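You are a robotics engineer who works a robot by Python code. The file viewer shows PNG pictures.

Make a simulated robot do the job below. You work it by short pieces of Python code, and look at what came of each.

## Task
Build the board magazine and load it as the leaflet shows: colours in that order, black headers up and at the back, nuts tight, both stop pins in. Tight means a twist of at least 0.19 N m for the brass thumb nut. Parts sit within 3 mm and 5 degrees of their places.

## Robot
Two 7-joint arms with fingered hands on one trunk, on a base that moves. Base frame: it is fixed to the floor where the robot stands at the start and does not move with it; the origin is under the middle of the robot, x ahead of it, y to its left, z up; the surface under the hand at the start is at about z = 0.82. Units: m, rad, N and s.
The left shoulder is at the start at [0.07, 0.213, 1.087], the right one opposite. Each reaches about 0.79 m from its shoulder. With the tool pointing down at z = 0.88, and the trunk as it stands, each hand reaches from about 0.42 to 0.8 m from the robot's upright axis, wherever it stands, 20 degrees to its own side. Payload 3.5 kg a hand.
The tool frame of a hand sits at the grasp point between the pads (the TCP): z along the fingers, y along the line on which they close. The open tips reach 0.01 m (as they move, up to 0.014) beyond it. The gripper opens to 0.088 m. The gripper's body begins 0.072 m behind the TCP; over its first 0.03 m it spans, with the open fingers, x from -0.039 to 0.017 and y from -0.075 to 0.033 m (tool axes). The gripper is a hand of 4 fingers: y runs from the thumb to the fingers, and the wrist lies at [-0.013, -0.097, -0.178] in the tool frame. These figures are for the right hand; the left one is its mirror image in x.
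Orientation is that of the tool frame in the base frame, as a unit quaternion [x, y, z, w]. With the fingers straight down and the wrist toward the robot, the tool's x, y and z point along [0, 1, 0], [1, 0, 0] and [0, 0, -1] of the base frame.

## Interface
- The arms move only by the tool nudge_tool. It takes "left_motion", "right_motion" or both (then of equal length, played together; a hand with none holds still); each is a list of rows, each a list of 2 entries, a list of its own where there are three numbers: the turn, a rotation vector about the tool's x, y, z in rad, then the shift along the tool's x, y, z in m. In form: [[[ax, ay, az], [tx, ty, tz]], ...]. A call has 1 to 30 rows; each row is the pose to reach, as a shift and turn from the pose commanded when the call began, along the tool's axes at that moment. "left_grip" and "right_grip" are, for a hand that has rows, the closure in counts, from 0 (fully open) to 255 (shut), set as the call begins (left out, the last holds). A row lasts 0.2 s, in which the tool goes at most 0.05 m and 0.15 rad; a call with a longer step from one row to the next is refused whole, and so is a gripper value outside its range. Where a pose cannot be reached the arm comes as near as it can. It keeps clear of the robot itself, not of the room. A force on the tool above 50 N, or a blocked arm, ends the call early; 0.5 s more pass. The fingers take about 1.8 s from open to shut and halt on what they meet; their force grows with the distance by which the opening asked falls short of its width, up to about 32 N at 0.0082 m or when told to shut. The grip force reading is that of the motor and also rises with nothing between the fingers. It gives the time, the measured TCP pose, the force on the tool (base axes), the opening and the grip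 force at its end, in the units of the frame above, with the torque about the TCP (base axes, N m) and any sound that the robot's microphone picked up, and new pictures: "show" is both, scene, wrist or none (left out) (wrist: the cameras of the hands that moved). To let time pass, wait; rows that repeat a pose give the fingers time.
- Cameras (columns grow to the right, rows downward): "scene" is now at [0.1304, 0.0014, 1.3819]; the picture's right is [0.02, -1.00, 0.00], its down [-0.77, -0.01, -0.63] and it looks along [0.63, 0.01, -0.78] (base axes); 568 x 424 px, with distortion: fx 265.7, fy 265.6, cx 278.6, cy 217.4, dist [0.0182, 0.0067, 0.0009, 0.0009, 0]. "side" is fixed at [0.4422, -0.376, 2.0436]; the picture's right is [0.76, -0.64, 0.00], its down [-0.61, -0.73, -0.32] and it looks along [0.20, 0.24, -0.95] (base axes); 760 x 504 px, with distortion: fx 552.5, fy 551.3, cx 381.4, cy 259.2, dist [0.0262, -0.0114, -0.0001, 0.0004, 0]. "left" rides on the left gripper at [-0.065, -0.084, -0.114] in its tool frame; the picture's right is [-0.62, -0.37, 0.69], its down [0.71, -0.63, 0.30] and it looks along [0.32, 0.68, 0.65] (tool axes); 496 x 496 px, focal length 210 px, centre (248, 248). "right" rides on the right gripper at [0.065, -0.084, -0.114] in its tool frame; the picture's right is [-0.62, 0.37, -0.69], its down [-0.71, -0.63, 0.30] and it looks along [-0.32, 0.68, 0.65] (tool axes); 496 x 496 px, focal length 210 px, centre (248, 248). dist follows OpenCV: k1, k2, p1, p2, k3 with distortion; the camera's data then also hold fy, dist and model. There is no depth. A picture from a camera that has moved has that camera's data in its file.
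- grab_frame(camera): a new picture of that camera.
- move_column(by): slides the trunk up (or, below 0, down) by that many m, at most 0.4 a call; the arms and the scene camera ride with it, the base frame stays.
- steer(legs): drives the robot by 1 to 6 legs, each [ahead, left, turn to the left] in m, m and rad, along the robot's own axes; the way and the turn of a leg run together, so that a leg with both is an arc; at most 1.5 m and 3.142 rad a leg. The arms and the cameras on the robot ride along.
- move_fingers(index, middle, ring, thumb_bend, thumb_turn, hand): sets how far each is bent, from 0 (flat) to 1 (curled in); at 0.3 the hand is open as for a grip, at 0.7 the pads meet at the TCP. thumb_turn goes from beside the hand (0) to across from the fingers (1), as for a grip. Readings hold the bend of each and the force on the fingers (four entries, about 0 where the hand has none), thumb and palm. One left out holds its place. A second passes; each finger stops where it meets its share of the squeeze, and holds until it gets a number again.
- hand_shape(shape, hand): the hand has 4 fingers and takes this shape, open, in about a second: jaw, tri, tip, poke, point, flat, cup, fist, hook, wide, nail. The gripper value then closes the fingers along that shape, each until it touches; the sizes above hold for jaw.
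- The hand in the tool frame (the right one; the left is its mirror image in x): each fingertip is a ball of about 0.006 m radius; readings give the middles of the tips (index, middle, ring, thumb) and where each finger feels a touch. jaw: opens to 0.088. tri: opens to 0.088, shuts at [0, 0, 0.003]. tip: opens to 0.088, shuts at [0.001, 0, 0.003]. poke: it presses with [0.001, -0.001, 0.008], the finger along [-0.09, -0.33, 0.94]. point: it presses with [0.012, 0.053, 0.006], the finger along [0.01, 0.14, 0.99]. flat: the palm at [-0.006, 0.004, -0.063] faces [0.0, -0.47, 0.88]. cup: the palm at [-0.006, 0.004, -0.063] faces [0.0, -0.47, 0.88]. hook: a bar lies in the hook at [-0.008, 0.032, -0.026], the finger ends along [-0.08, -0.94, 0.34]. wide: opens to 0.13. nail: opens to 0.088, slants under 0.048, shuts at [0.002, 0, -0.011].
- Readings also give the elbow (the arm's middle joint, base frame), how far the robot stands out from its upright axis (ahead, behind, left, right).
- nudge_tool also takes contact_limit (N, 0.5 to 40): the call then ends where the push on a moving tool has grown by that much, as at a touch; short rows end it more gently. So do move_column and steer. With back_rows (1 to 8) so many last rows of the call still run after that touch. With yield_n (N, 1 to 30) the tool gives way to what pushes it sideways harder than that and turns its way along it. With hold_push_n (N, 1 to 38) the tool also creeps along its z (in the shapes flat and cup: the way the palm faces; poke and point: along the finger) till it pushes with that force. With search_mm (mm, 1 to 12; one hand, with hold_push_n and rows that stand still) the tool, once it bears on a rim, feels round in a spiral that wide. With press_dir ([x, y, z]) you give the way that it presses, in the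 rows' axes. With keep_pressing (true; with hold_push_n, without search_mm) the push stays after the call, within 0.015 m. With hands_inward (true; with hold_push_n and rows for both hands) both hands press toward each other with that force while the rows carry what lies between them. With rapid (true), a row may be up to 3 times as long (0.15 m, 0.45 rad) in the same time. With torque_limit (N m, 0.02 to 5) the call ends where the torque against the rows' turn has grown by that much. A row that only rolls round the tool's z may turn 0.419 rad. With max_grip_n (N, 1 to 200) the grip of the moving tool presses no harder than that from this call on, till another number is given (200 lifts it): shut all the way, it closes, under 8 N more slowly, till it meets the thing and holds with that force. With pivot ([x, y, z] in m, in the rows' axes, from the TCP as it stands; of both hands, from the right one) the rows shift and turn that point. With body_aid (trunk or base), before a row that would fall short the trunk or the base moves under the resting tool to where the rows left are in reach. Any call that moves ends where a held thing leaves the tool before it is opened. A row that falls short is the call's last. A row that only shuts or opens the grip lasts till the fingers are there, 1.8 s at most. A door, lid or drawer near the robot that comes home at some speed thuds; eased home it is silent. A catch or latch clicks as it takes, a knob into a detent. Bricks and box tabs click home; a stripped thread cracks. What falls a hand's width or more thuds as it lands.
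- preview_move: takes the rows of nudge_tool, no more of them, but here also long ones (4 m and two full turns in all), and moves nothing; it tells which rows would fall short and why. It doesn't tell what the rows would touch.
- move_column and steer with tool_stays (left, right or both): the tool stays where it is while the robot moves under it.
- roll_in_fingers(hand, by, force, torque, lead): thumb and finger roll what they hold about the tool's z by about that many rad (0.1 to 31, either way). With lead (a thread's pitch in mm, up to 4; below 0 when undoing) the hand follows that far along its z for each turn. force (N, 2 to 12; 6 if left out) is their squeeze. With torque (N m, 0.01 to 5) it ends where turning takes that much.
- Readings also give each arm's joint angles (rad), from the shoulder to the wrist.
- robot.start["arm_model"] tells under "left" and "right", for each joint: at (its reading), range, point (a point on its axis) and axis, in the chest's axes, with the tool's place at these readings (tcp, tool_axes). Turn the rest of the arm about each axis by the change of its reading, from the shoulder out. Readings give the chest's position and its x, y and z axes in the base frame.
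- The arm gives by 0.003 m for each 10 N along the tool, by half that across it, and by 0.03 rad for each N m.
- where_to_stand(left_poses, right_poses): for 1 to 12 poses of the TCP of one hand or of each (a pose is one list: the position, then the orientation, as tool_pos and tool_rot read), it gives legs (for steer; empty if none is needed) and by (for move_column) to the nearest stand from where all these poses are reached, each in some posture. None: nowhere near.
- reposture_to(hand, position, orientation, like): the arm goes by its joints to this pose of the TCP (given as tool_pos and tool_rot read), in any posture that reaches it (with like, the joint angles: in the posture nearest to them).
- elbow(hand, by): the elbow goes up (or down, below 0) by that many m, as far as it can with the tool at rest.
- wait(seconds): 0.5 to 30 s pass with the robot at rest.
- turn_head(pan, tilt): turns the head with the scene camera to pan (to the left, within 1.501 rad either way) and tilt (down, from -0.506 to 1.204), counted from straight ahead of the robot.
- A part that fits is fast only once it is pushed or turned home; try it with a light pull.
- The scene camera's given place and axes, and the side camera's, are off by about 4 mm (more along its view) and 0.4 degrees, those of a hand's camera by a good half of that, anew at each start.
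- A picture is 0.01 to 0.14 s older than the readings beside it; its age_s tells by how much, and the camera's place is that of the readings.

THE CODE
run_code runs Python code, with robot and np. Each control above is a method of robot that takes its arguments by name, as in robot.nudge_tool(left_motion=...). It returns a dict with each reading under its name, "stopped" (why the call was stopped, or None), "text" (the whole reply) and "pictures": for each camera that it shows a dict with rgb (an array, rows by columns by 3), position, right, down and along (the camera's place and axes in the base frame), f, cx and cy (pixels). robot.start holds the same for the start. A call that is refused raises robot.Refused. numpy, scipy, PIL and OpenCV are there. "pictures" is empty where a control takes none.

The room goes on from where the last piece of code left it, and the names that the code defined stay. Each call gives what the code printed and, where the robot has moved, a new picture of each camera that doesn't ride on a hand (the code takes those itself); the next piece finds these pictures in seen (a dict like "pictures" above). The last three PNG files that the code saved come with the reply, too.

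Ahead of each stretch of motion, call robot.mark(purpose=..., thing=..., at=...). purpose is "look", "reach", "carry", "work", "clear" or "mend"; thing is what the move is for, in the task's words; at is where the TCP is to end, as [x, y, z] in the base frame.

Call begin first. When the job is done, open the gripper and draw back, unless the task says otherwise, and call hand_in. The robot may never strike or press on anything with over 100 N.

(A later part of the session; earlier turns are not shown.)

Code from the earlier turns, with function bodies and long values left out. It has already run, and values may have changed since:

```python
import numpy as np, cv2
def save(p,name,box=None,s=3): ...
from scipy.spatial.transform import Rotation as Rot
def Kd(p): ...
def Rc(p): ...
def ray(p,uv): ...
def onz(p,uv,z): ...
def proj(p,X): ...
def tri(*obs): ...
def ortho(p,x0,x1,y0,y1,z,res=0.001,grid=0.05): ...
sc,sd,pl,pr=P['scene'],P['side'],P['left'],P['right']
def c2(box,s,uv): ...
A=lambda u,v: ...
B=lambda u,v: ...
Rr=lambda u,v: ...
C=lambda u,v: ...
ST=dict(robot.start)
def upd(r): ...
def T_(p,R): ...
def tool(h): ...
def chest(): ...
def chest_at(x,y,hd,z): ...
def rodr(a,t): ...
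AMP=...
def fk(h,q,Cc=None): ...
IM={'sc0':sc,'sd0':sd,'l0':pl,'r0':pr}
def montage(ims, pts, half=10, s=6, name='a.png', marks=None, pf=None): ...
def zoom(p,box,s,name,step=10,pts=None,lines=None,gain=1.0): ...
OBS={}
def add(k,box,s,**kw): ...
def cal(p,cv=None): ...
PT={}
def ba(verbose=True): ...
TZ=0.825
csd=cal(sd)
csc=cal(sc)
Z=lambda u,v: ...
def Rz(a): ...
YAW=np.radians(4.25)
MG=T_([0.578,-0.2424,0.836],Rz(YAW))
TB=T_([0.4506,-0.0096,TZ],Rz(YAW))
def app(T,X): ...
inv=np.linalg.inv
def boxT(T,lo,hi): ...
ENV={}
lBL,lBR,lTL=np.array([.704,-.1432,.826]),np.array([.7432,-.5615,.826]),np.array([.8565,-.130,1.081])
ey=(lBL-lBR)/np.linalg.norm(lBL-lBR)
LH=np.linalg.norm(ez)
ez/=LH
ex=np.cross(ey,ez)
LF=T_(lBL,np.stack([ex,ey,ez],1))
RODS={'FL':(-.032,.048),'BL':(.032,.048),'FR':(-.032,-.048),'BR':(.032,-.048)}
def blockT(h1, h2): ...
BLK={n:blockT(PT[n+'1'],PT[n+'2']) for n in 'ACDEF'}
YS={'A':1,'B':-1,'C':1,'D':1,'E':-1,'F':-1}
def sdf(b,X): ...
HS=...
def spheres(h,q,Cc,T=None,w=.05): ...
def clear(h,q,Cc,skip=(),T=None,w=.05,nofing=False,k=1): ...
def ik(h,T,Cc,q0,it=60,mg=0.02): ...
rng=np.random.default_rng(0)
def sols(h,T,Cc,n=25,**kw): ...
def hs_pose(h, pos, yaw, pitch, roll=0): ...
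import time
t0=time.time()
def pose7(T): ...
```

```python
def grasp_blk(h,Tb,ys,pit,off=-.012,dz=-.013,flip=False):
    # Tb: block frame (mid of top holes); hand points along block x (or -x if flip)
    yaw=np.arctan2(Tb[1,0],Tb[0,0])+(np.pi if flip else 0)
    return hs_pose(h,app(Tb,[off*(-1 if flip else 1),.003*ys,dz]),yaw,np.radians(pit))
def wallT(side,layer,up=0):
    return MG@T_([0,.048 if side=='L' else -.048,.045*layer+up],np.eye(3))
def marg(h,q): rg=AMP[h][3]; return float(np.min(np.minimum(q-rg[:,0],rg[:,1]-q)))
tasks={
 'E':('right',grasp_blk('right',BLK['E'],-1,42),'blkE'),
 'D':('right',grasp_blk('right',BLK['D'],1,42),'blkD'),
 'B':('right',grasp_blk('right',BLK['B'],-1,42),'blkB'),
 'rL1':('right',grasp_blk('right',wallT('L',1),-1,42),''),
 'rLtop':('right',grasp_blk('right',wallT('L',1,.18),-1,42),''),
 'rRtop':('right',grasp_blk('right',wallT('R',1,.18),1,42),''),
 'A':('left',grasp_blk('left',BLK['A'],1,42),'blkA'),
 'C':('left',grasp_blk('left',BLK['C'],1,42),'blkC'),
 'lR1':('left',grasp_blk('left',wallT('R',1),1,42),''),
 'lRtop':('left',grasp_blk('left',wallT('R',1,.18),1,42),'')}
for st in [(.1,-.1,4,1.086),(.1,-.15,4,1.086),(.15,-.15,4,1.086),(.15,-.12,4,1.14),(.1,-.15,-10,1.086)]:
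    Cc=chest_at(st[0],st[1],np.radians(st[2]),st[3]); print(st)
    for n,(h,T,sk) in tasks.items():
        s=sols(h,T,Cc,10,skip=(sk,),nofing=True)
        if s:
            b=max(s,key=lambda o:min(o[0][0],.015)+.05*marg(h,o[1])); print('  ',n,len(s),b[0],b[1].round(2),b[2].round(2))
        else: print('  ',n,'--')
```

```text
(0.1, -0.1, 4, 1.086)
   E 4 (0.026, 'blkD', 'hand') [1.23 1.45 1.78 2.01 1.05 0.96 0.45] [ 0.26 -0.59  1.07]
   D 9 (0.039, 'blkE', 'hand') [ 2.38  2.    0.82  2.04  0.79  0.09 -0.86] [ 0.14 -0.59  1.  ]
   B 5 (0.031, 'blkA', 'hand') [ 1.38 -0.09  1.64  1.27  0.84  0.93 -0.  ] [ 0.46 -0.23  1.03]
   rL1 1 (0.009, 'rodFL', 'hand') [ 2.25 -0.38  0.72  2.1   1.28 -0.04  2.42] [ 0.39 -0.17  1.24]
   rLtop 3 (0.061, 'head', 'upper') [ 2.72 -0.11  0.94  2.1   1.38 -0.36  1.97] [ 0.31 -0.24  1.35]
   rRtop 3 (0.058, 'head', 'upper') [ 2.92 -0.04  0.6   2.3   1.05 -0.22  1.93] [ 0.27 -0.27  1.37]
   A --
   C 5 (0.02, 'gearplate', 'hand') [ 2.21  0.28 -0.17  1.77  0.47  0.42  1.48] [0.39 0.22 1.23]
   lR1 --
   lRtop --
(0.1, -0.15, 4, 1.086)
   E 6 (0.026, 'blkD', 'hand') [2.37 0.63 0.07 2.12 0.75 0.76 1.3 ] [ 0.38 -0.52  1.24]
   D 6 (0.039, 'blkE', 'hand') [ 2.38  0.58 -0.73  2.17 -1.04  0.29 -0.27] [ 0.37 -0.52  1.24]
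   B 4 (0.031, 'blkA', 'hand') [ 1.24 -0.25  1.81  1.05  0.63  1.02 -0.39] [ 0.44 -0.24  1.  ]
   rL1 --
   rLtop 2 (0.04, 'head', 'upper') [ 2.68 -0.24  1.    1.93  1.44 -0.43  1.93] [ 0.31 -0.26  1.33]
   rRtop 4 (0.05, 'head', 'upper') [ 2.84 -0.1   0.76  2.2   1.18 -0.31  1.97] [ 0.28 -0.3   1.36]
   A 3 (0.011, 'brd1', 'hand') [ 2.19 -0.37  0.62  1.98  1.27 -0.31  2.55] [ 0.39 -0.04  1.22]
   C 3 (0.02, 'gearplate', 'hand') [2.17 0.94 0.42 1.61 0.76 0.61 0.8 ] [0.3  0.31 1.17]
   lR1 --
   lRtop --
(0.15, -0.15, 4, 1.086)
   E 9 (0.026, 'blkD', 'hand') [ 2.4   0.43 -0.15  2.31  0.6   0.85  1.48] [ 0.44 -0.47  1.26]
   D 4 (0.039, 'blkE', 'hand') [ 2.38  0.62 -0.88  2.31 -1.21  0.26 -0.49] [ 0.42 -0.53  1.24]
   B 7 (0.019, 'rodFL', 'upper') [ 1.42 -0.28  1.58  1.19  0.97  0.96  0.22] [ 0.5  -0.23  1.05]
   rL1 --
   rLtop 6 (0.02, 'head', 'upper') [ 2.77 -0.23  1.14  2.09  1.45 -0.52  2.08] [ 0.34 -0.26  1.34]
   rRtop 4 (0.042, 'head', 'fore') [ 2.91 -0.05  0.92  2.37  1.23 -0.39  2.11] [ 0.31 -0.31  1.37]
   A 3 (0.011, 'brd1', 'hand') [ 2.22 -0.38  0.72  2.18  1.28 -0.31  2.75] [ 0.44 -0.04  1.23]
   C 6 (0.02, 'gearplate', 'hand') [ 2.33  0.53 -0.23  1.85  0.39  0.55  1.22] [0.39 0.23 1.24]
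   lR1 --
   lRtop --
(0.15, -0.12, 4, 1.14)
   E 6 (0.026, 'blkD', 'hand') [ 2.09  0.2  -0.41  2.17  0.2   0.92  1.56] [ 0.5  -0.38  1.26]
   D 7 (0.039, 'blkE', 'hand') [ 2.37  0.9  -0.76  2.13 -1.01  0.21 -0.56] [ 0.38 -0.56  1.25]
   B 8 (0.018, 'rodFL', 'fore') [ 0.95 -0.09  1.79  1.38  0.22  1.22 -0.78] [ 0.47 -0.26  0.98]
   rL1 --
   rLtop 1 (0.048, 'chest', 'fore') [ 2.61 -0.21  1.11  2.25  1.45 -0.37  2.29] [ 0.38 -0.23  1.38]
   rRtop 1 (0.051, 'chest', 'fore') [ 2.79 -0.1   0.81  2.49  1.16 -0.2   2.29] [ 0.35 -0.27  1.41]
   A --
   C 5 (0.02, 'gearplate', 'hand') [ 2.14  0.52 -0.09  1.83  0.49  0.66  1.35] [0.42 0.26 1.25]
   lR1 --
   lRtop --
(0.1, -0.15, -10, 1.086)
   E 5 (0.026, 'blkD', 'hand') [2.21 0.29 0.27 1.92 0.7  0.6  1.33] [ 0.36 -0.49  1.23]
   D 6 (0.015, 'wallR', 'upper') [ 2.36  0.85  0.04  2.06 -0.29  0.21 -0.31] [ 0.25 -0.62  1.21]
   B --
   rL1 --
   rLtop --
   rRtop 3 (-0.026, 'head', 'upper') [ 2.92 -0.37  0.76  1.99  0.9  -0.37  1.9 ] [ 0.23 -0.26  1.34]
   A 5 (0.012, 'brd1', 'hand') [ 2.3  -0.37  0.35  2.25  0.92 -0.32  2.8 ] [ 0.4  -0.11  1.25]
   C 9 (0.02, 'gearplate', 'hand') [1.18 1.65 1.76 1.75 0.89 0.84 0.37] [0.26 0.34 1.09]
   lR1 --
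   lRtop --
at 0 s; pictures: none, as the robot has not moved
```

```python
def rev_pose(pos,yaw,pitch):
    T=hs_pose('right',pos,yaw,pitch); T[:3,:3]=T[:3,:3]@Rz(np.pi); return T
def grasp_rev(Tb,ys,pit,off=-.024,dz=-.026):
    return rev_pose(app(Tb,[off,.003*ys,dz]),np.arctan2(Tb[1,0],Tb[0,0]),np.radians(pit))
tasks={
 'E':(grasp_blk('right',BLK['E'],-1,42),'blkE'),
 'D':(grasp_blk('right',BLK['D'],1,42),'blkD'),
 'B':(grasp_blk('right',BLK['B'],-1,42),'blkB'),
 'L1':(grasp_blk('right',wallT('L',1),-1,42),''),
 'Ltop':(grasp_blk('right',wallT('L',1,.18),-1,42),''),
 'R2':(grasp_blk('right',wallT('R',2),1,42),''),
 'Rtop':(grasp_blk('right',wallT('R',1,.18),1,42),''),
 'Arev':(grasp_rev(BLK['A'],1,45),'blkA'),
 'R1rev':(grasp_rev(wallT('R',1),1,45),''),
 'Rtoprev':(grasp_rev(wallT('R',1,.18),1,45),'')}
for st in [(0,0,0,1.086),(0.03,0.05,10,1.086),(0.08,.08,4,1.086)]:
    Cc=chest_at(st[0],st[1],np.radians(st[2]),st[3]); print(st)
    for n,(T,sk) in tasks.items():
        h='right'
        q,e=ik(h,T,Cc,[2.3,.3,.3,1.7,.6,0,1.5 if 'rev' not in n else -1.],100)
        s=sols(h,T,Cc,14,skip=(sk,),nofing=True)
        print('  ',n,round(e,4),q.round(2),clear(h,q,Cc,skip=(sk,),nofing=True))
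        if s:
            b=max(s,key=lambda o:min(o[0][0],.015)+.05*marg(h,o[1])); print('        best',len(s),b[0],b[1].round(2),b[2].round(2))
```

```text
(0, 0, 0, 1.086)
   E 0.0 [ 2.12  0.6  -0.08  1.35  0.22  0.28  0.91] (0.026, 'blkD', 'hand')
        best 11 (0.026, 'blkD', 'hand') [1.86 1.07 0.87 1.31 0.57 0.49 0.23] [ 0.23 -0.46  1.11]
   D 0.0 [ 2.22  0.95 -0.18  1.32 -0.57 -0.3  -0.07] (0.039, 'blkE', 'hand')
        best 11 (0.039, 'blkE', 'hand') [ 1.24  1.39  1.73  1.33  0.51 -0.31 -0.86] [ 0.15 -0.5   1.06]
   B 0.0 [ 1.93 -0.34  0.42  1.12  0.23  0.16  0.84] (0.031, 'blkA', 'hand')
        best 10 (0.031, 'blkA', 'hand') [ 1.32  0.04  1.76  1.06  0.61  0.67 -0.48] [ 0.36 -0.2   1.02]
   L1 0.0 [ 2.18 -0.18  0.42  1.84  1.06  0.17  1.97] (0.009, 'rodFL', 'hand')
        best 5 (0.009, 'rodFL', 'hand') [ 2.21 -0.23  0.37  1.85  0.99  0.14  2.  ] [ 0.31 -0.14  1.23]
   Ltop 0.0001 [ 2.67 -0.1   0.48  1.86  1.02 -0.18  1.66] (0.078, 'rodFL', 'hand')
        best 5 (0.078, 'rodFL', 'hand') [ 2.57  0.05  0.67  1.83  1.25 -0.08  1.58] [ 0.25 -0.21  1.32]
   R2 0.0 [2.34 0.05 0.28 1.94 0.91 0.26 1.75] (0.006, 'rodFR', 'hand')
        best 10 (0.006, 'rodFR', 'hand') [2.35 0.02 0.24 1.94 0.87 0.25 1.77] [ 0.3  -0.21  1.27]
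   Rtop 0.0 [ 2.69  0.09  0.31  1.91  0.91 -0.03  1.5 ] (0.077, 'rodFR', 'hand')
        best 3 (0.077, 'rodFR', 'hand') [2.6  0.28 0.55 1.87 1.19 0.07 1.41] [ 0.24 -0.28  1.32]
   Arev 0.0 [ 2.01  0.19  0.53  1.75 -0.36  0.   -2.25] (0.011, 'brd1', 'hand')
        best 3 (0.011, 'brd1', 'hand') [ 2.11 -0.06  0.22  1.72 -0.7   0.09 -2.05] [ 0.33 -0.19  1.21]
   R1rev 0.0 [ 2.25  0.83  0.06  1.68 -0.47 -0.36 -2.41] (0.009, 'rodFR', 'hand')
        best 2 (0.009, 'rodFR', 'hand') [ 1.85  1.21  0.97  1.69  0.28 -0.39 -2.81] [ 0.19 -0.48  1.11]
   Rtoprev 0.0 [ 2.75  0.84  0.11  1.71 -0.14 -0.63 -2.24] (0.076, 'rodFR', 'hand')
        best 6 (0.076, 'rodFR', 'hand') [ 2.61  0.38 -0.45  1.61 -1.04 -0.44 -1.81] [ 0.23 -0.34  1.31]
(0.03, 0.05, 10, 1.086)
   E 0.0 [ 2.47  1.   -0.38  1.43  0.12  0.31  0.61] (0.026, 'blkD', 'hand')
        best 13 (0.026, 'blkD', 'hand') [ 1.34  1.57  1.57  1.4   0.54  0.49 -0.12] [ 0.21 -0.43  1.08]
   D 0.0 [ 2.86  1.24 -0.79  1.29 -0.54 -0.49 -0.23] (0.039, 'blkE', 'hand')
        best 12 (0.039, 'blkE', 'hand') [ 1.01  1.73  1.71  1.33  0.25 -0.54 -0.77] [ 0.17 -0.44  1.1 ]
   B 0.0 [ 2.12 -0.04  0.35  1.65  0.19  0.45  0.85] (0.031, 'blkA', 'hand')
        best 5 (0.031, 'blkA', 'hand') [1.81 0.39 1.   1.62 0.55 0.59 0.31] [ 0.42 -0.19  1.14]
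   L1 0.0 [2.26 0.08 0.23 2.2  1.06 0.38 2.13] (0.009, 'rodFL', 'hand')
        best 6 (0.009, 'rodFL', 'hand') [2.27 0.01 0.18 2.2  0.99 0.36 2.15] [ 0.37 -0.1   1.26]
   Ltop 0.0 [ 2.86  0.16  0.28  2.21  1.03 -0.03  1.69] (0.078, 'rodFL', 'hand')
        best 7 (0.078, 'rodFL', 'hand') [ 2.85  0.2   0.32  2.21  1.08 -0.02  1.68] [ 0.25 -0.18  1.36]
   R2 0.0 [2.5  0.35 0.01 2.21 0.89 0.48 1.72] (0.006, 'rodFR', 'hand')
        best 10 (0.006, 'rodFR', 'hand') [ 2.41 -0.12 -0.36  2.23  0.36  0.42  1.87] [ 0.34 -0.09  1.29]
   Rtop 0.0 [2.94 0.35 0.03 2.18 0.94 0.12 1.42] (0.077, 'rodFR', 'hand')
        best 7 (0.053, 'head', 'upper') [ 2.81 -0.23 -0.47  2.2   0.2   0.04  1.6 ] [ 0.24 -0.08  1.35]
   Arev 0.0001 [ 2.15  0.56  0.33  2.1  -0.38  0.09 -2.47] (0.011, 'brd1', 'hand')
        best 4 (0.011, 'brd1', 'hand') [ 2.19  0.43  0.18  2.09 -0.55  0.11 -2.42] [ 0.39 -0.22  1.22]
   R1rev 0.0 [ 2.87  1.13 -0.55  1.79 -0.35 -0.5  -2.63] (0.009, 'rodFR', 'hand')
        best 3 (0.009, 'rodFR', 'hand') [ 2.31  0.72 -0.73  1.69 -1.2  -0.27 -2.27] [ 0.33 -0.33  1.21]
   Rtoprev 0.0 [ 2.94  0.59 -0.81  1.74 -0.97 -0.63 -2.  ] (0.076, 'rodFR', 'hand')
        best 7 (0.076, 'rodFR', 'hand') [ 2.83  0.53 -0.89  1.71 -1.17 -0.56 -1.93] [ 0.25 -0.3   1.31]
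(0.08, 0.08, 4, 1.086)
   E 0.0 [ 2.47  0.97 -0.37  1.47  0.05  0.3   0.55] (0.026, 'blkD', 'hand')
        best 13 (0.026, 'blkD', 'hand') [ 1.94  1.56  0.96  1.44  0.51  0.46 -0.17] [ 0.21 -0.42  1.08]
   D 0.0 [ 2.78  1.24 -0.69  1.29 -0.54 -0.55 -0.28] (0.039, 'blkE', 'hand')
        best 12 (0.039, 'blkE', 'hand') [ 1.65  1.69  1.26  1.29  0.51 -0.56 -0.99] [ 0.17 -0.42  1.08]
   B 0.0001 [ 2.18 -0.08  0.41  1.81  0.19  0.55  0.84] (0.031, 'blkA', 'hand')
        best 8 (0.031, 'blkA', 'hand') [1.58 0.48 1.37 1.78 0.7  0.76 0.1 ] [ 0.44 -0.22  1.08]
   L1 0.0001 [2.27 0.01 0.26 2.32 1.07 0.46 2.22] (0.009, 'rodFL', 'hand')
        best 8 (0.009, 'rodFL', 'hand') [2.22 0.17 0.39 2.31 1.26 0.49 2.19] [ 0.41 -0.15  1.24]
   Ltop 0.0 [2.94 0.16 0.33 2.34 1.   0.   1.7 ] (0.078, 'rodFL', 'hand')
        best 4 (0.078, 'rodFL', 'hand') [2.85 0.35 0.52 2.33 1.26 0.03 1.68] [ 0.27 -0.21  1.35]
   R2 0.0 [2.53 0.34 0.02 2.31 0.87 0.57 1.7 ] (0.006, 'rodFR', 'hand')
        best 6 (0.006, 'rodFR', 'hand') [ 1.37  1.3   1.28  2.29 -1.38  1.91 -1.53] [ 0.28 -0.4   1.06]
   Rtop 0.0 [2.94 0.67 0.34 2.26 1.29 0.23 1.33] (0.077, 'rodFR', 'hand')
        best 3 (0.025, 'head', 'upper') [ 2.84 -0.33 -0.54  2.3   0.02  0.11  1.54] [ 0.26 -0.04  1.35]
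   Arev 0.0 [ 2.14  0.59  0.37  2.22 -0.35  0.12 -2.58] (0.011, 'brd1', 'hand')
        best 3 (0.011, 'brd1', 'hand') [ 2.22  0.18 -0.01  2.2  -0.85  0.18 -2.46] [ 0.41 -0.16  1.24]
   R1rev 0.0 [ 2.86  1.12 -0.55  1.83 -0.34 -0.55 -2.69] (0.009, 'rodFR', 'hand')
        best 8 (0.009, 'rodFR', 'hand') [ 2.53  0.87 -0.62  1.79 -0.86 -0.45 -2.48] [ 0.3  -0.36  1.22]
   Rtoprev 0.0 [ 2.94  0.58 -0.81  1.78 -1.02 -0.68 -2.04] (0.076, 'rodFR', 'hand')
        best 4 (0.076, 'rodFR', 'hand') [ 2.78  0.48 -0.92  1.73 -1.29 -0.58 -1.95] [ 0.28 -0.28  1.31]
at 0 s; pictures: none, as the robot has not moved
```

```python
from scipy.spatial.transform import Slerp, RotationSpline
from scipy.interpolate import CubicSpline, PchipInterpolator
def mkpath(T0,wps,v=.04,w=.12,ease=True,blend=.35):
    # rounded polyline through waypoints; returns poses, one per row
    Ts=[T0]+list(wps); D=[]
    for a,b in zip(Ts[:-1],Ts[1:]):
        rv=Rot.from_matrix(a[:3,:3].T@b[:3,:3]).as_rotvec(); L=max(np.linalg.norm(b[:3,3]-a[:3,3])/v,np.linalg.norm(rv)/w,1e-3)
        n=max(2,int(L*20))
        for t in np.arange(n)/n: D.append(T_(a[:3,3]*(1-t)+b[:3,3]*t,a[:3,:3]@Rot.from_rotvec(rv*t).as_matrix()))
    D.append(Ts[-1]); Pp=np.array([d[:3,3] for d in D]); Q=Rot.from_matrix([d[:3,:3] for d in D]).as_quat()
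    for i in range(1,len(Q)):
        if Q[i]@Q[i-1]<0: Q[i]*=-1
    if len(wps)>1 and blend:
        from scipy.ndimage import gaussian_filter1d as gf
        sg=20*blend*2; m=int(4*sg)+1
        def sm(X):
            Xp=np.vstack([np.repeat(X[:1],m,0),X,np.repeat(X[-1:],m,0)]); return gf(Xp,sg,axis=0,mode='nearest')
        Pp=sm(Pp);Q=sm(Q);Q/=np.linalg.norm(Q,axis=1)[:,None]
    RR=Rot.from_quat(Q); ds=np.maximum(np.linalg.norm(np.diff(Pp,axis=0),axis=1)/v,(RR[:-1].inv()*RR[1:]).magnitude()/w)+1e-9
    s=np.concatenate([[0],np.cumsum(ds)]); L=s[-1]
    n=max(1,int(np.ceil(L+(1.4 if ease and L>1 else 0))))
    wt=np.ones(n)
    if ease and n>=4: wt[0]=wt[-1]=.45; wt[1]=wt[-2]=.85
    ss=np.cumsum(wt)/wt.sum()*L; out=[]
    for x in ss:
        p=[np.interp(x,s,Pp[:,i]) for i in range(3)]; qq=np.array([np.interp(x,s,Q[:,i]) for i in range(4)])
        out.append(T_(p,Rot.from_quat(qq).as_matrix()))
    out[-1]=Ts[-1]; return out
def rows_of(T0,Ps):
    o=[]
    for T in Ps:
        D=inv(T0)@T; o.append([[float(x) for x in Rot.from_matrix(D[:3,:3]).as_rotvec()],[float(x) for x in D[:3,3]]])
    return o
def sim(h,Ps,q=None,Cc=None,skip=(),w=.05,held=None,show=True,nofing=False):
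    q=np.array(ST[h+'_joint angles']) if q is None else q; Cc=chest() if Cc is None else Cc; worst={}; emax=0;mm=9
    for i,T in enumerate(Ps):
        q,e=ik(h,T,Cc,q,40,0.005); emax=max(emax,e); mm=min(mm,marg(h,q))
        for d,n,part in clear(h,q,Cc,skip,T,w,nofing,k=5):
            if d<worst.get(n,(9,))[0]: worst[n]=(d,part,i)
        if held is not None:
            X=app(T,held)
            for n,b in ENV.items():
                if n in skip: continue
                d=round(float(sdf(b,X).min()),3)
                if d<worst.get(n+'*',(9,))[0]: worst[n+'*']=(d,'held',i)
    if show: print(len(Ps),'rows; ik err %.4f; margin %.2f; q'%(emax,mm),q.round(2),'elbow',fk(h,q,Cc)[1][3].round(3),'\n  ',sorted([(v[0],n,v[1],v[2]) for n,v in worst.items()])[:6])
    return q
def prev(h,Ps):
    rw=rows_of(tool(h),Ps)
    if len(rw)>30: rw=[rw[int(round(i))] for i in np.linspace(0,len(rw)-1,30)]
    print(robot.preview_move(**{h+'_motion':rw})['text'].split('\n'+h+' fingertips')[0])
LOG=[]
def rep(r,h='right'):
    upd(r); LOG.append((np.array(r[h+'_joint angles']),tool(h),chest()))
    print('t',r['time'],'stopped:',r['stopped'],'| pos',r[h+'_tool_pos'],'F',r[h+'_wrist_force'],'M',r[h+'_wrist_torque'],'w',r[h+'_gripper_width'],'ff',r[h+'_finger_force'])
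    print('  q',r[h+'_joint angles'],'elbow',r[h+'_elbow'],'chest',r['chest position'],'fingers',r[h+'_finger forces'])
    ex={k:v for k,v in r.items() if k not in robot.start and k not in('pictures',)}
    if ex: print('  extra',ex)
    return r
def cnt(w): return int(round(np.clip(255*(1-w/.088),0,255)))
def run(h,Ps,grip=None,**kw):
    r=None
    nch=int(np.ceil(len(Ps)/30)); sz=int(np.ceil(len(Ps)/nch))
    for i in range(0,len(Ps),sz):
        a={h+'_motion':rows_of(tool(h),Ps[i:i+sz])}
        if grip is not None and i==0: a[h+'_grip']=grip
        r=rep(robot.nudge_tool(**a,**kw),h)
        if r['stopped']: break
    E=inv(Ps[-1])@tool(h); print('  err mm',(tool(h)[:3,3]-Ps[-1][:3,3])*1000,'deg',np.degrees(Rot.from_matrix(Ps[-1][:3,:3]@E[:3,:3]@Ps[-1][:3,:3].T).as_rotvec()))
    return r
def sh(T,d=(0,0,0),t=(0,0,0)):
    T=T.copy(); T[:3,3]+=np.array(d,float)+T[:3,:3]@np.array(t,float); return T
def snap(cam,key):
    p=robot.grab_frame(camera=cam)['pictures'][cam]; p['cam']=cam; p['tool']=tool('right'); IM[key]=p; return p
def mark(purpose,thing,T): robot.mark(purpose=purpose,thing=thing,at=[round(float(x),4) for x in (T[:3,3] if np.ndim(T)==2 else T)])
G=grasp_blk('right',BLK['D'],1,58,off=-.010,dz=-.014)
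pre=sh(G,(0,0,.04),(0,0,-.03))
mid=hs_pose('right',[.49,-.40,1.05],np.radians(78),np.radians(32))
Ps=mkpath(tool('right'),[mid,pre]); q=sim('right',Ps); prev('right',Ps)
q=sim('right',mkpath(pre,[G]),q=q,skip=('blkD',))
H=grasp_blk('right',wallT('R',1,.185),1,58,off=-.010,dz=-.014)
q=sim('right',mkpath(G,[sh(G,(0,0,.08)),sh(H,(-.02,-.07,0)),H]),q=q,skip=('blkD',),w=.02)
q=sim('right',mkpath(H,[sh(H,(0,0,-.185))]),q=q,skip=('blkD',),w=.02)
```

```text
12 rows; ik err 0.0001; margin 0.00; q [ 2.19  1.38  0.46  1.25 -0.09 -0.64 -0.35] elbow [ 0.142 -0.499  1.106] 
   [(0.023, 'blkD', 'finger', 11), (0.034, 'blkE', 'finger', 11), (0.043, 'wallR', 'wrist', 11), (0.059, 'table', 'finger', 11), (0.087, 'rodFR', 'finger', 4), (0.116, 'rodBR', 'finger', 3)]
every row is in reach
3 rows; ik err 0.0000; margin 0.90; q [ 1.84  1.29  0.56  1.22 -0.36 -0.54 -0.25] elbow [ 0.171 -0.491  1.089] 
   [(0.003, 'table', 'finger', 2), (0.016, 'blkE', 'finger', 1), (0.05, 'wallR', 'wrist', 0), (0.116, 'base', 'finger', 2), (0.14, 'leaflet', 'finger', 2)]
14 rows; ik err 0.0002; margin 0.04; q [2.47 0.45 0.74 2.02 1.42 0.46 1.68] elbow [ 0.257 -0.322  1.288] 
   [(0.021, 'table', 'finger', 0), (0.024, 'blkE', 'finger', 0), (0.026, 'rodFR', 'finger', 13), (0.052, 'rodBR', 'finger', 13), (0.066, 'wallR', 'wrist', 0), (0.085, 'rodFL', 'finger', 13)]
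7 rows; ik err 0.0000; margin 0.04; q [1.97 0.28 0.57 1.91 1.39 0.79 2.06] elbow [ 0.344 -0.279  1.177] 
   [(0.003, 'base', 'finger', 6), (0.005, 'rodFR', 'finger', 1), (0.014, 'table', 'finger', 6), (0.024, 'rodFL', 'cam', 5), (0.029, 'rodBR', 'finger', 2), (0.076, 'rodBL', 'finger', 1)]
at 0 s; pictures: scene, side
```

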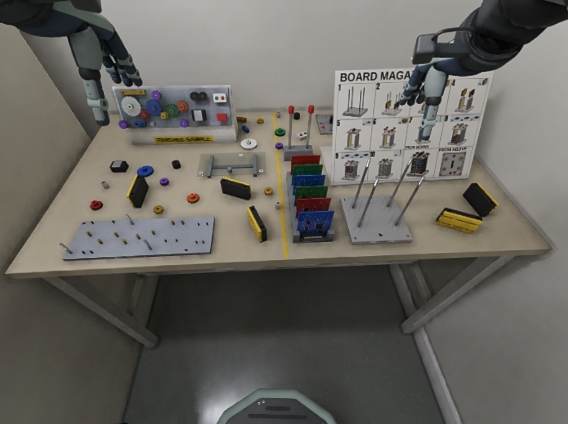

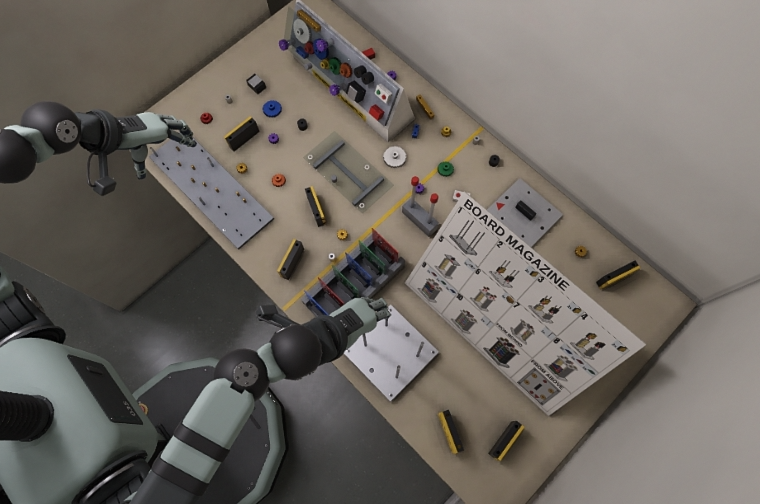

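```python
G=grasp_blk('right',BLK['D'],1,58,off=-.010,dz=-.011)
pre=sh(G,(0,0,.045),(0,0,-.025))
Ps=mkpath(tool('right'),[mid,pre])
mark('reach','guide block',G)
r=run('right',Ps,grip=cnt(.052))
print(r['text'])
p=snap('right','r1'); snap('scene','sc1'); snap('side','sd1')
zoom(p,(0,0,496,496),2.5,'a.png',50)
zoom(IM['sc1'],(325,60,505,195),8,'b.png')
zoom(IM['sd1'],(60,300,560,504),3,'c.png',50)
```

```text
t 3.4 stopped: None | pos [0.5488, -0.4758, 0.9203] F [-0.3, 0.9, 0.0] M [-0.02, 0.02, 0.0] w 0.0514 ff 0.0
  q [2.203, 1.426, 0.569, 1.306, 0.066, -0.616, -0.447] elbow [0.1294, -0.5036, 1.0983] chest [0.0025, -0.0009, 1.0855] fingers [0.0, 0.0, 0.0, 0.1, 0.0, 0.0]
  extra {"right joints allow a turn about the tool's z of": [1.745, -0.524]}
  err mm [-0.8011  0.9634  3.052 ] deg [0.0512 0.0734 0.0467]
time: 3.4
left_tool_pos: [0.458, 0.2093, 1.2087]
left_tool_rot: [0.707, 0.707, -0.001, -0.001]
left_wrist_force: [-0.5, 0.7, 0.1]
left_wrist_torque: [0.01, 0.03, -0.04]
left_gripper_width: 0.0876
left_finger_force: 0.1
left_shape: jaw
left_bend: [0.3, 0.3, 0.3, 0.3, 0.97]
left_finger forces: [0.0, 0.0, 0.0, 0.0, 0.0, 0.0]
left_fingertips: [[-0.005, 0.0491, 0.0022], [0.0085, 0.0495, 0.0026], [0.0227, 0.0501, 0.0008], [-0.0002, -0.0498, 0.0003]]
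left_joint angles: [2.964, 0.52, 0.864, 1.639, 1.25, -0.611, -0.583]
left_elbow: [0.1378, 0.3381, 1.3429]
right_tool_pos: [0.5488, -0.4758, 0.9203]
right_tool_rot: [0.724, 0.491, 0.401, -0.273]
right_wrist_force: [-0.3, 0.9, 0.0]
right_wrist_torque: [-0.02, 0.02, 0.0]
right_gripper_width: 0.0514
right_finger_force: 0.0
right_shape: jaw
right_bend: [0.46, 0.47, 0.46, 0.47, 1.0]
right_finger forces: [0.0, 0.0, 0.0, 0.1, 0.0, 0.0]
right_fingertips: [[0.0052, 0.0315, 0.0045], [-0.0088, 0.0318, 0.0025], [-0.0229, 0.0331, 0.0004], [-0.0002, -0.0318, 0.0037]]
right_joint angles: [2.203, 1.426, 0.569, 1.306, 0.066, -0.616, -0.447]
right_elbow: [0.1294, -0.5036, 1.0983]
right joints allow a turn about the tool's z of: [1.745, -0.524]
trunk travel left (down, up): [-0.65, 0.19]
robot x, y, heading: [0.001, -0.0029, 0.001]
stands out: [0.593, 0.265, 0.416, 0.638]
chest position: [0.0025, -0.0009, 1.0855]
chest axes: [[1.0, 0.0, -0.0021], [0.0, 1.0, 0.0013], [0.0021, -0.0013, 1.0]]
head pan, tilt: [0.016, 0.885]
at 3 s; pictures: scene, side, a.png, b.png, c.png
```

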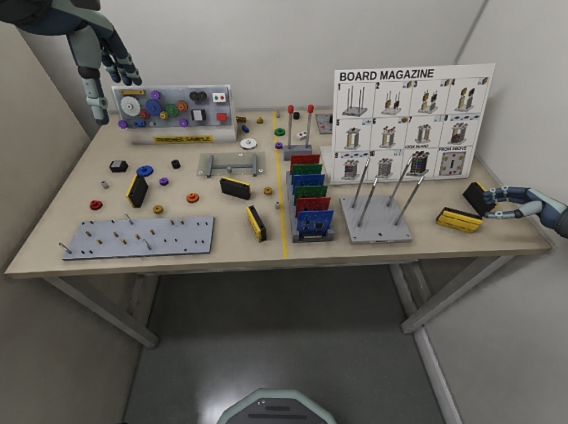

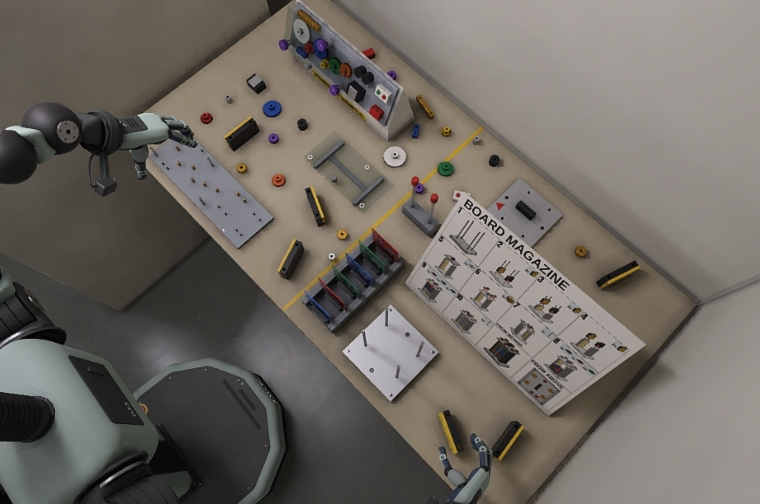

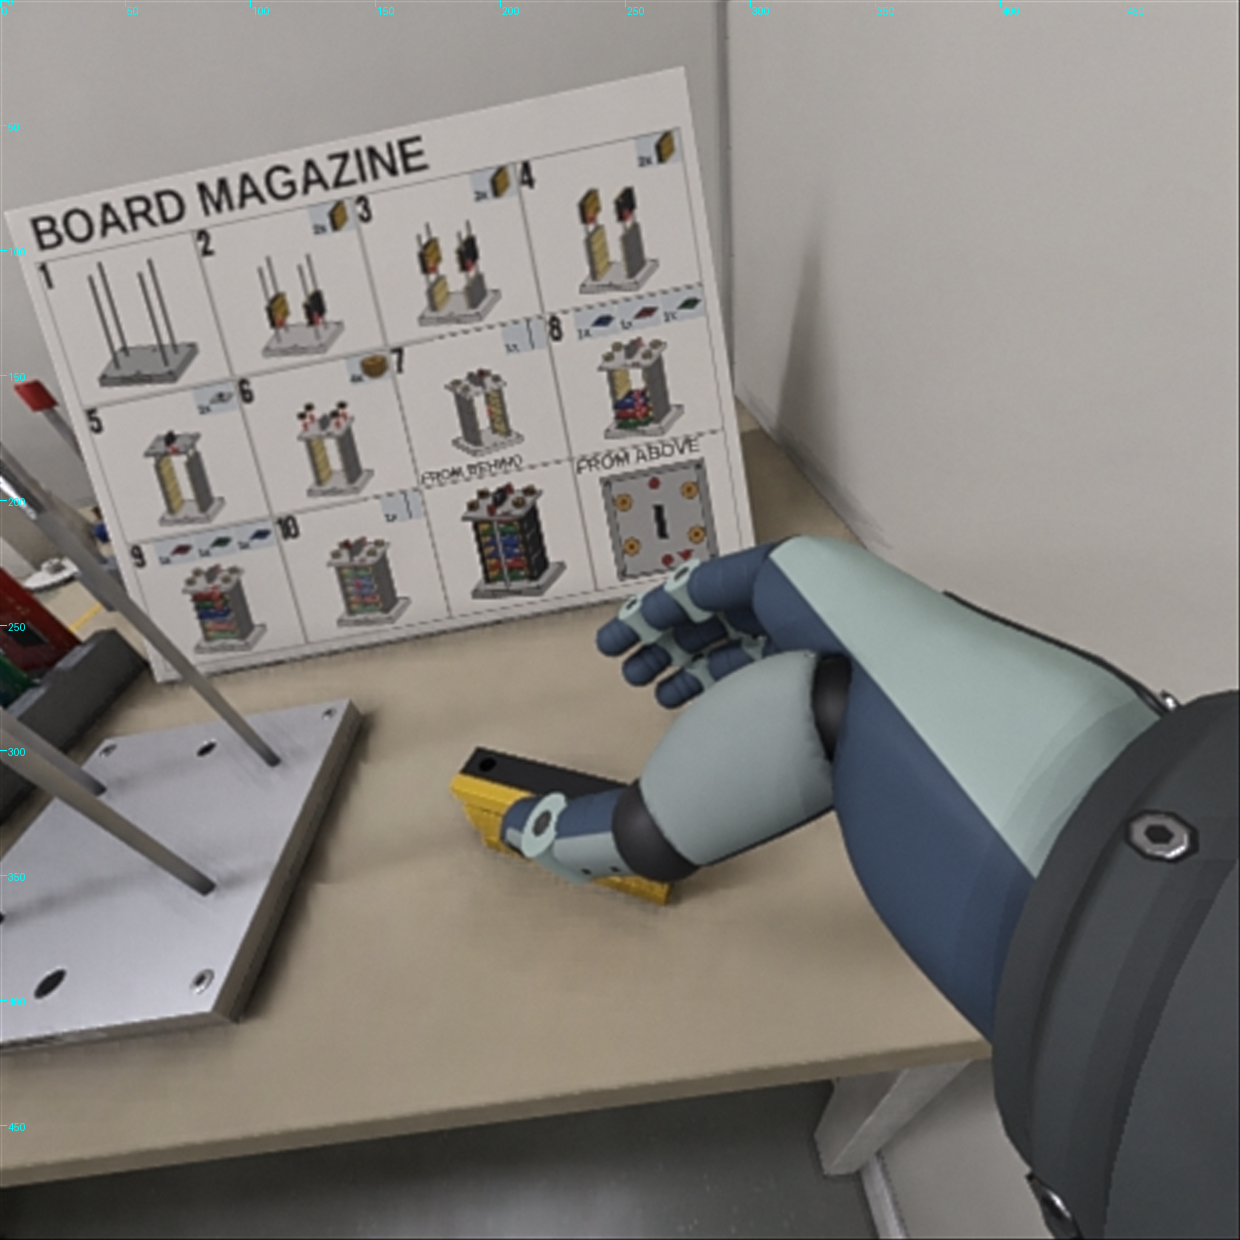

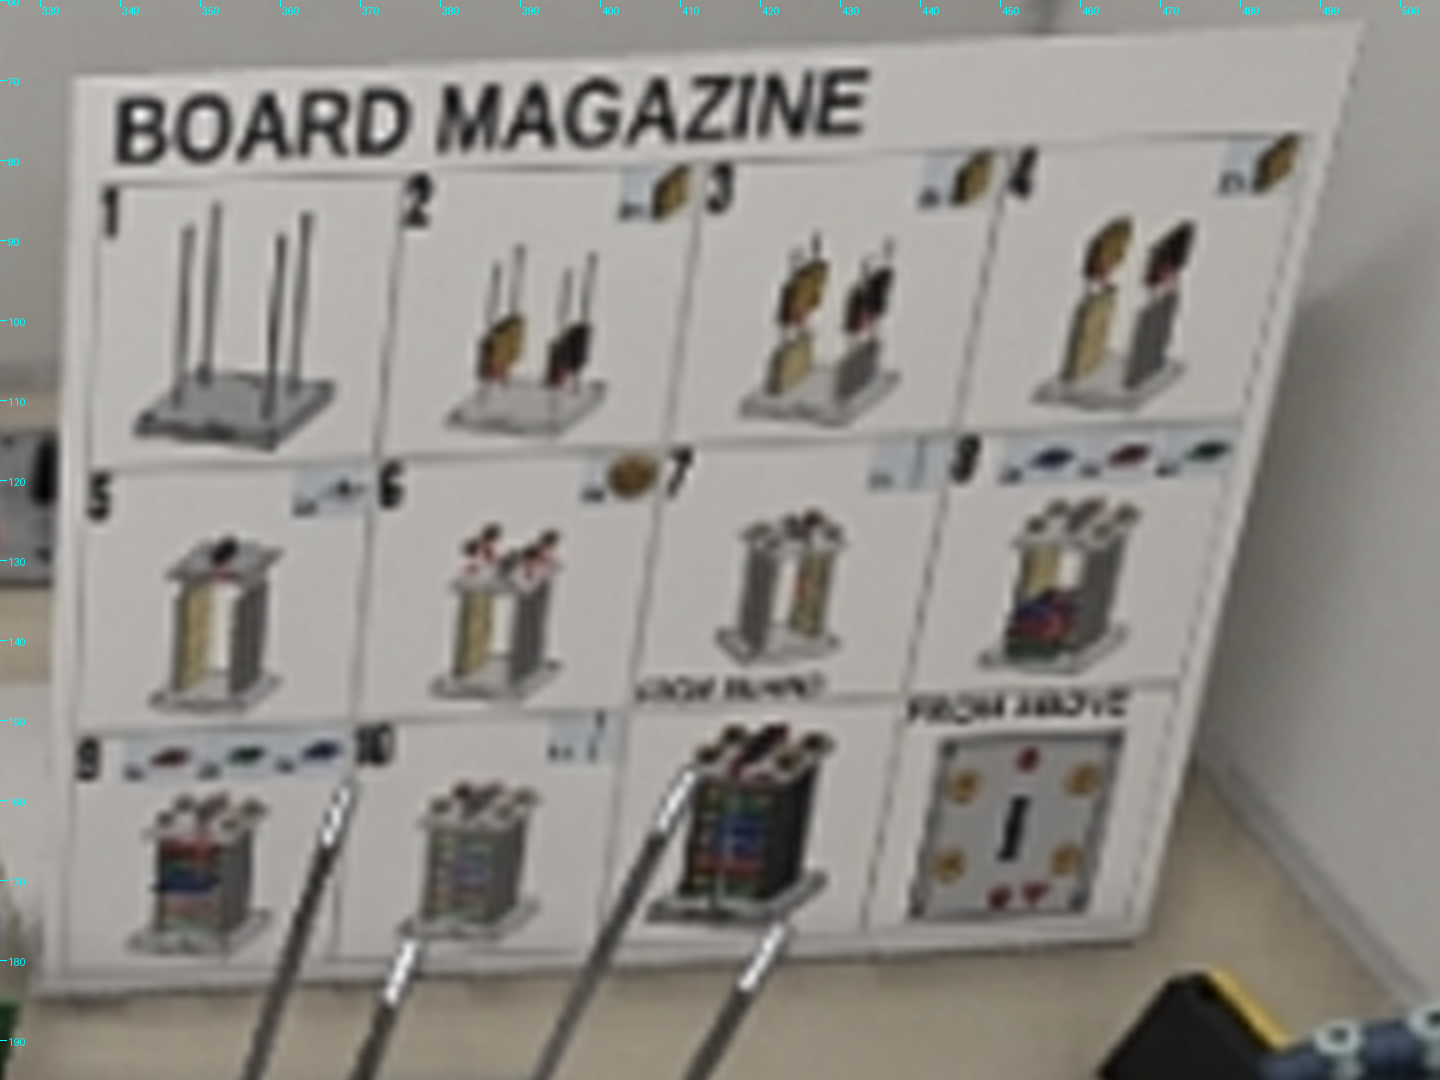

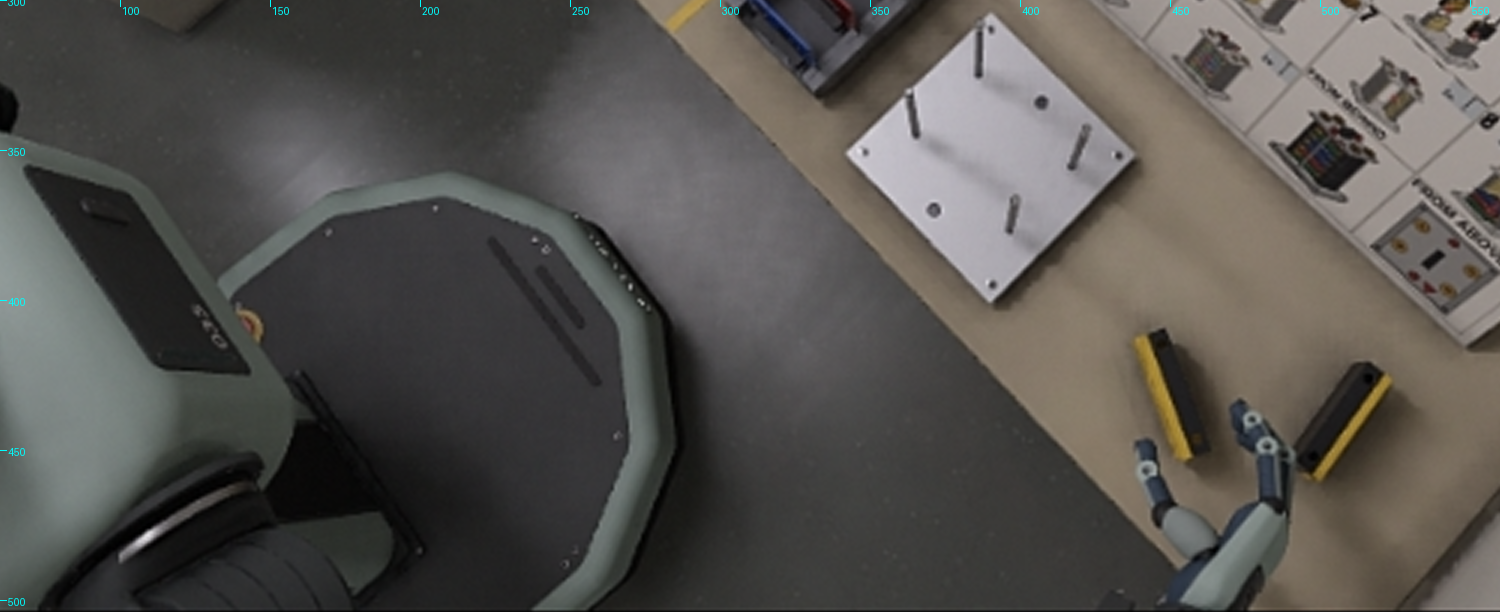

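```python
p=IM['r1']
zoom(p,(50,105,300,275),6,'a.png')
zoom(p,(0,255,290,430),5,'b.png',pts=proj(cal(p),[PT[n] for n in['sBL','sBR','sFR','hF','hB','fBL','fFL','fBR','fFR','D1','D2']]))
for uv in[(160,424),(200,483),(190,472),(160,440)]: print([onz(csd,uv,z).round(3) for z in(.22,.26,.3)])
print([onz(csd,uv,z).round(3) for z in(.22,.26,.3) for uv in[(209,358),(285,447),(170,365)]])
```

```text
[array([-0.058,  0.123,  0.22 ]), array([-0.047,  0.112,  0.26 ]), array([-0.036,  0.101,  0.3  ])]
[array([-0.06 , -0.102,  0.22 ]), array([-0.049, -0.108,  0.26 ]), array([-0.038, -0.114,  0.3  ])]
[array([-0.065, -0.056,  0.22 ]), array([-0.054, -0.063,  0.26 ]), array([-0.043, -0.07 ,  0.3  ])]
[array([-0.084,  0.083,  0.22 ]), array([-0.073,  0.072,  0.26 ]), array([-0.061,  0.062,  0.3  ])]
[array([0.177, 0.194, 0.22 ]), array([ 0.2  , -0.188,  0.22 ]), array([0.068, 0.258, 0.22 ]), array([0.183, 0.182, 0.26 ]), array([ 0.205, -0.192,  0.26 ]), array([0.076, 0.244, 0.26 ]), array([0.189, 0.169, 0.3  ]), array([ 0.21 , -0.196,  0.3  ]), array([0.084, 0.23 , 0.3  ])]
at 3 s; pictures: a.png, b.png
```

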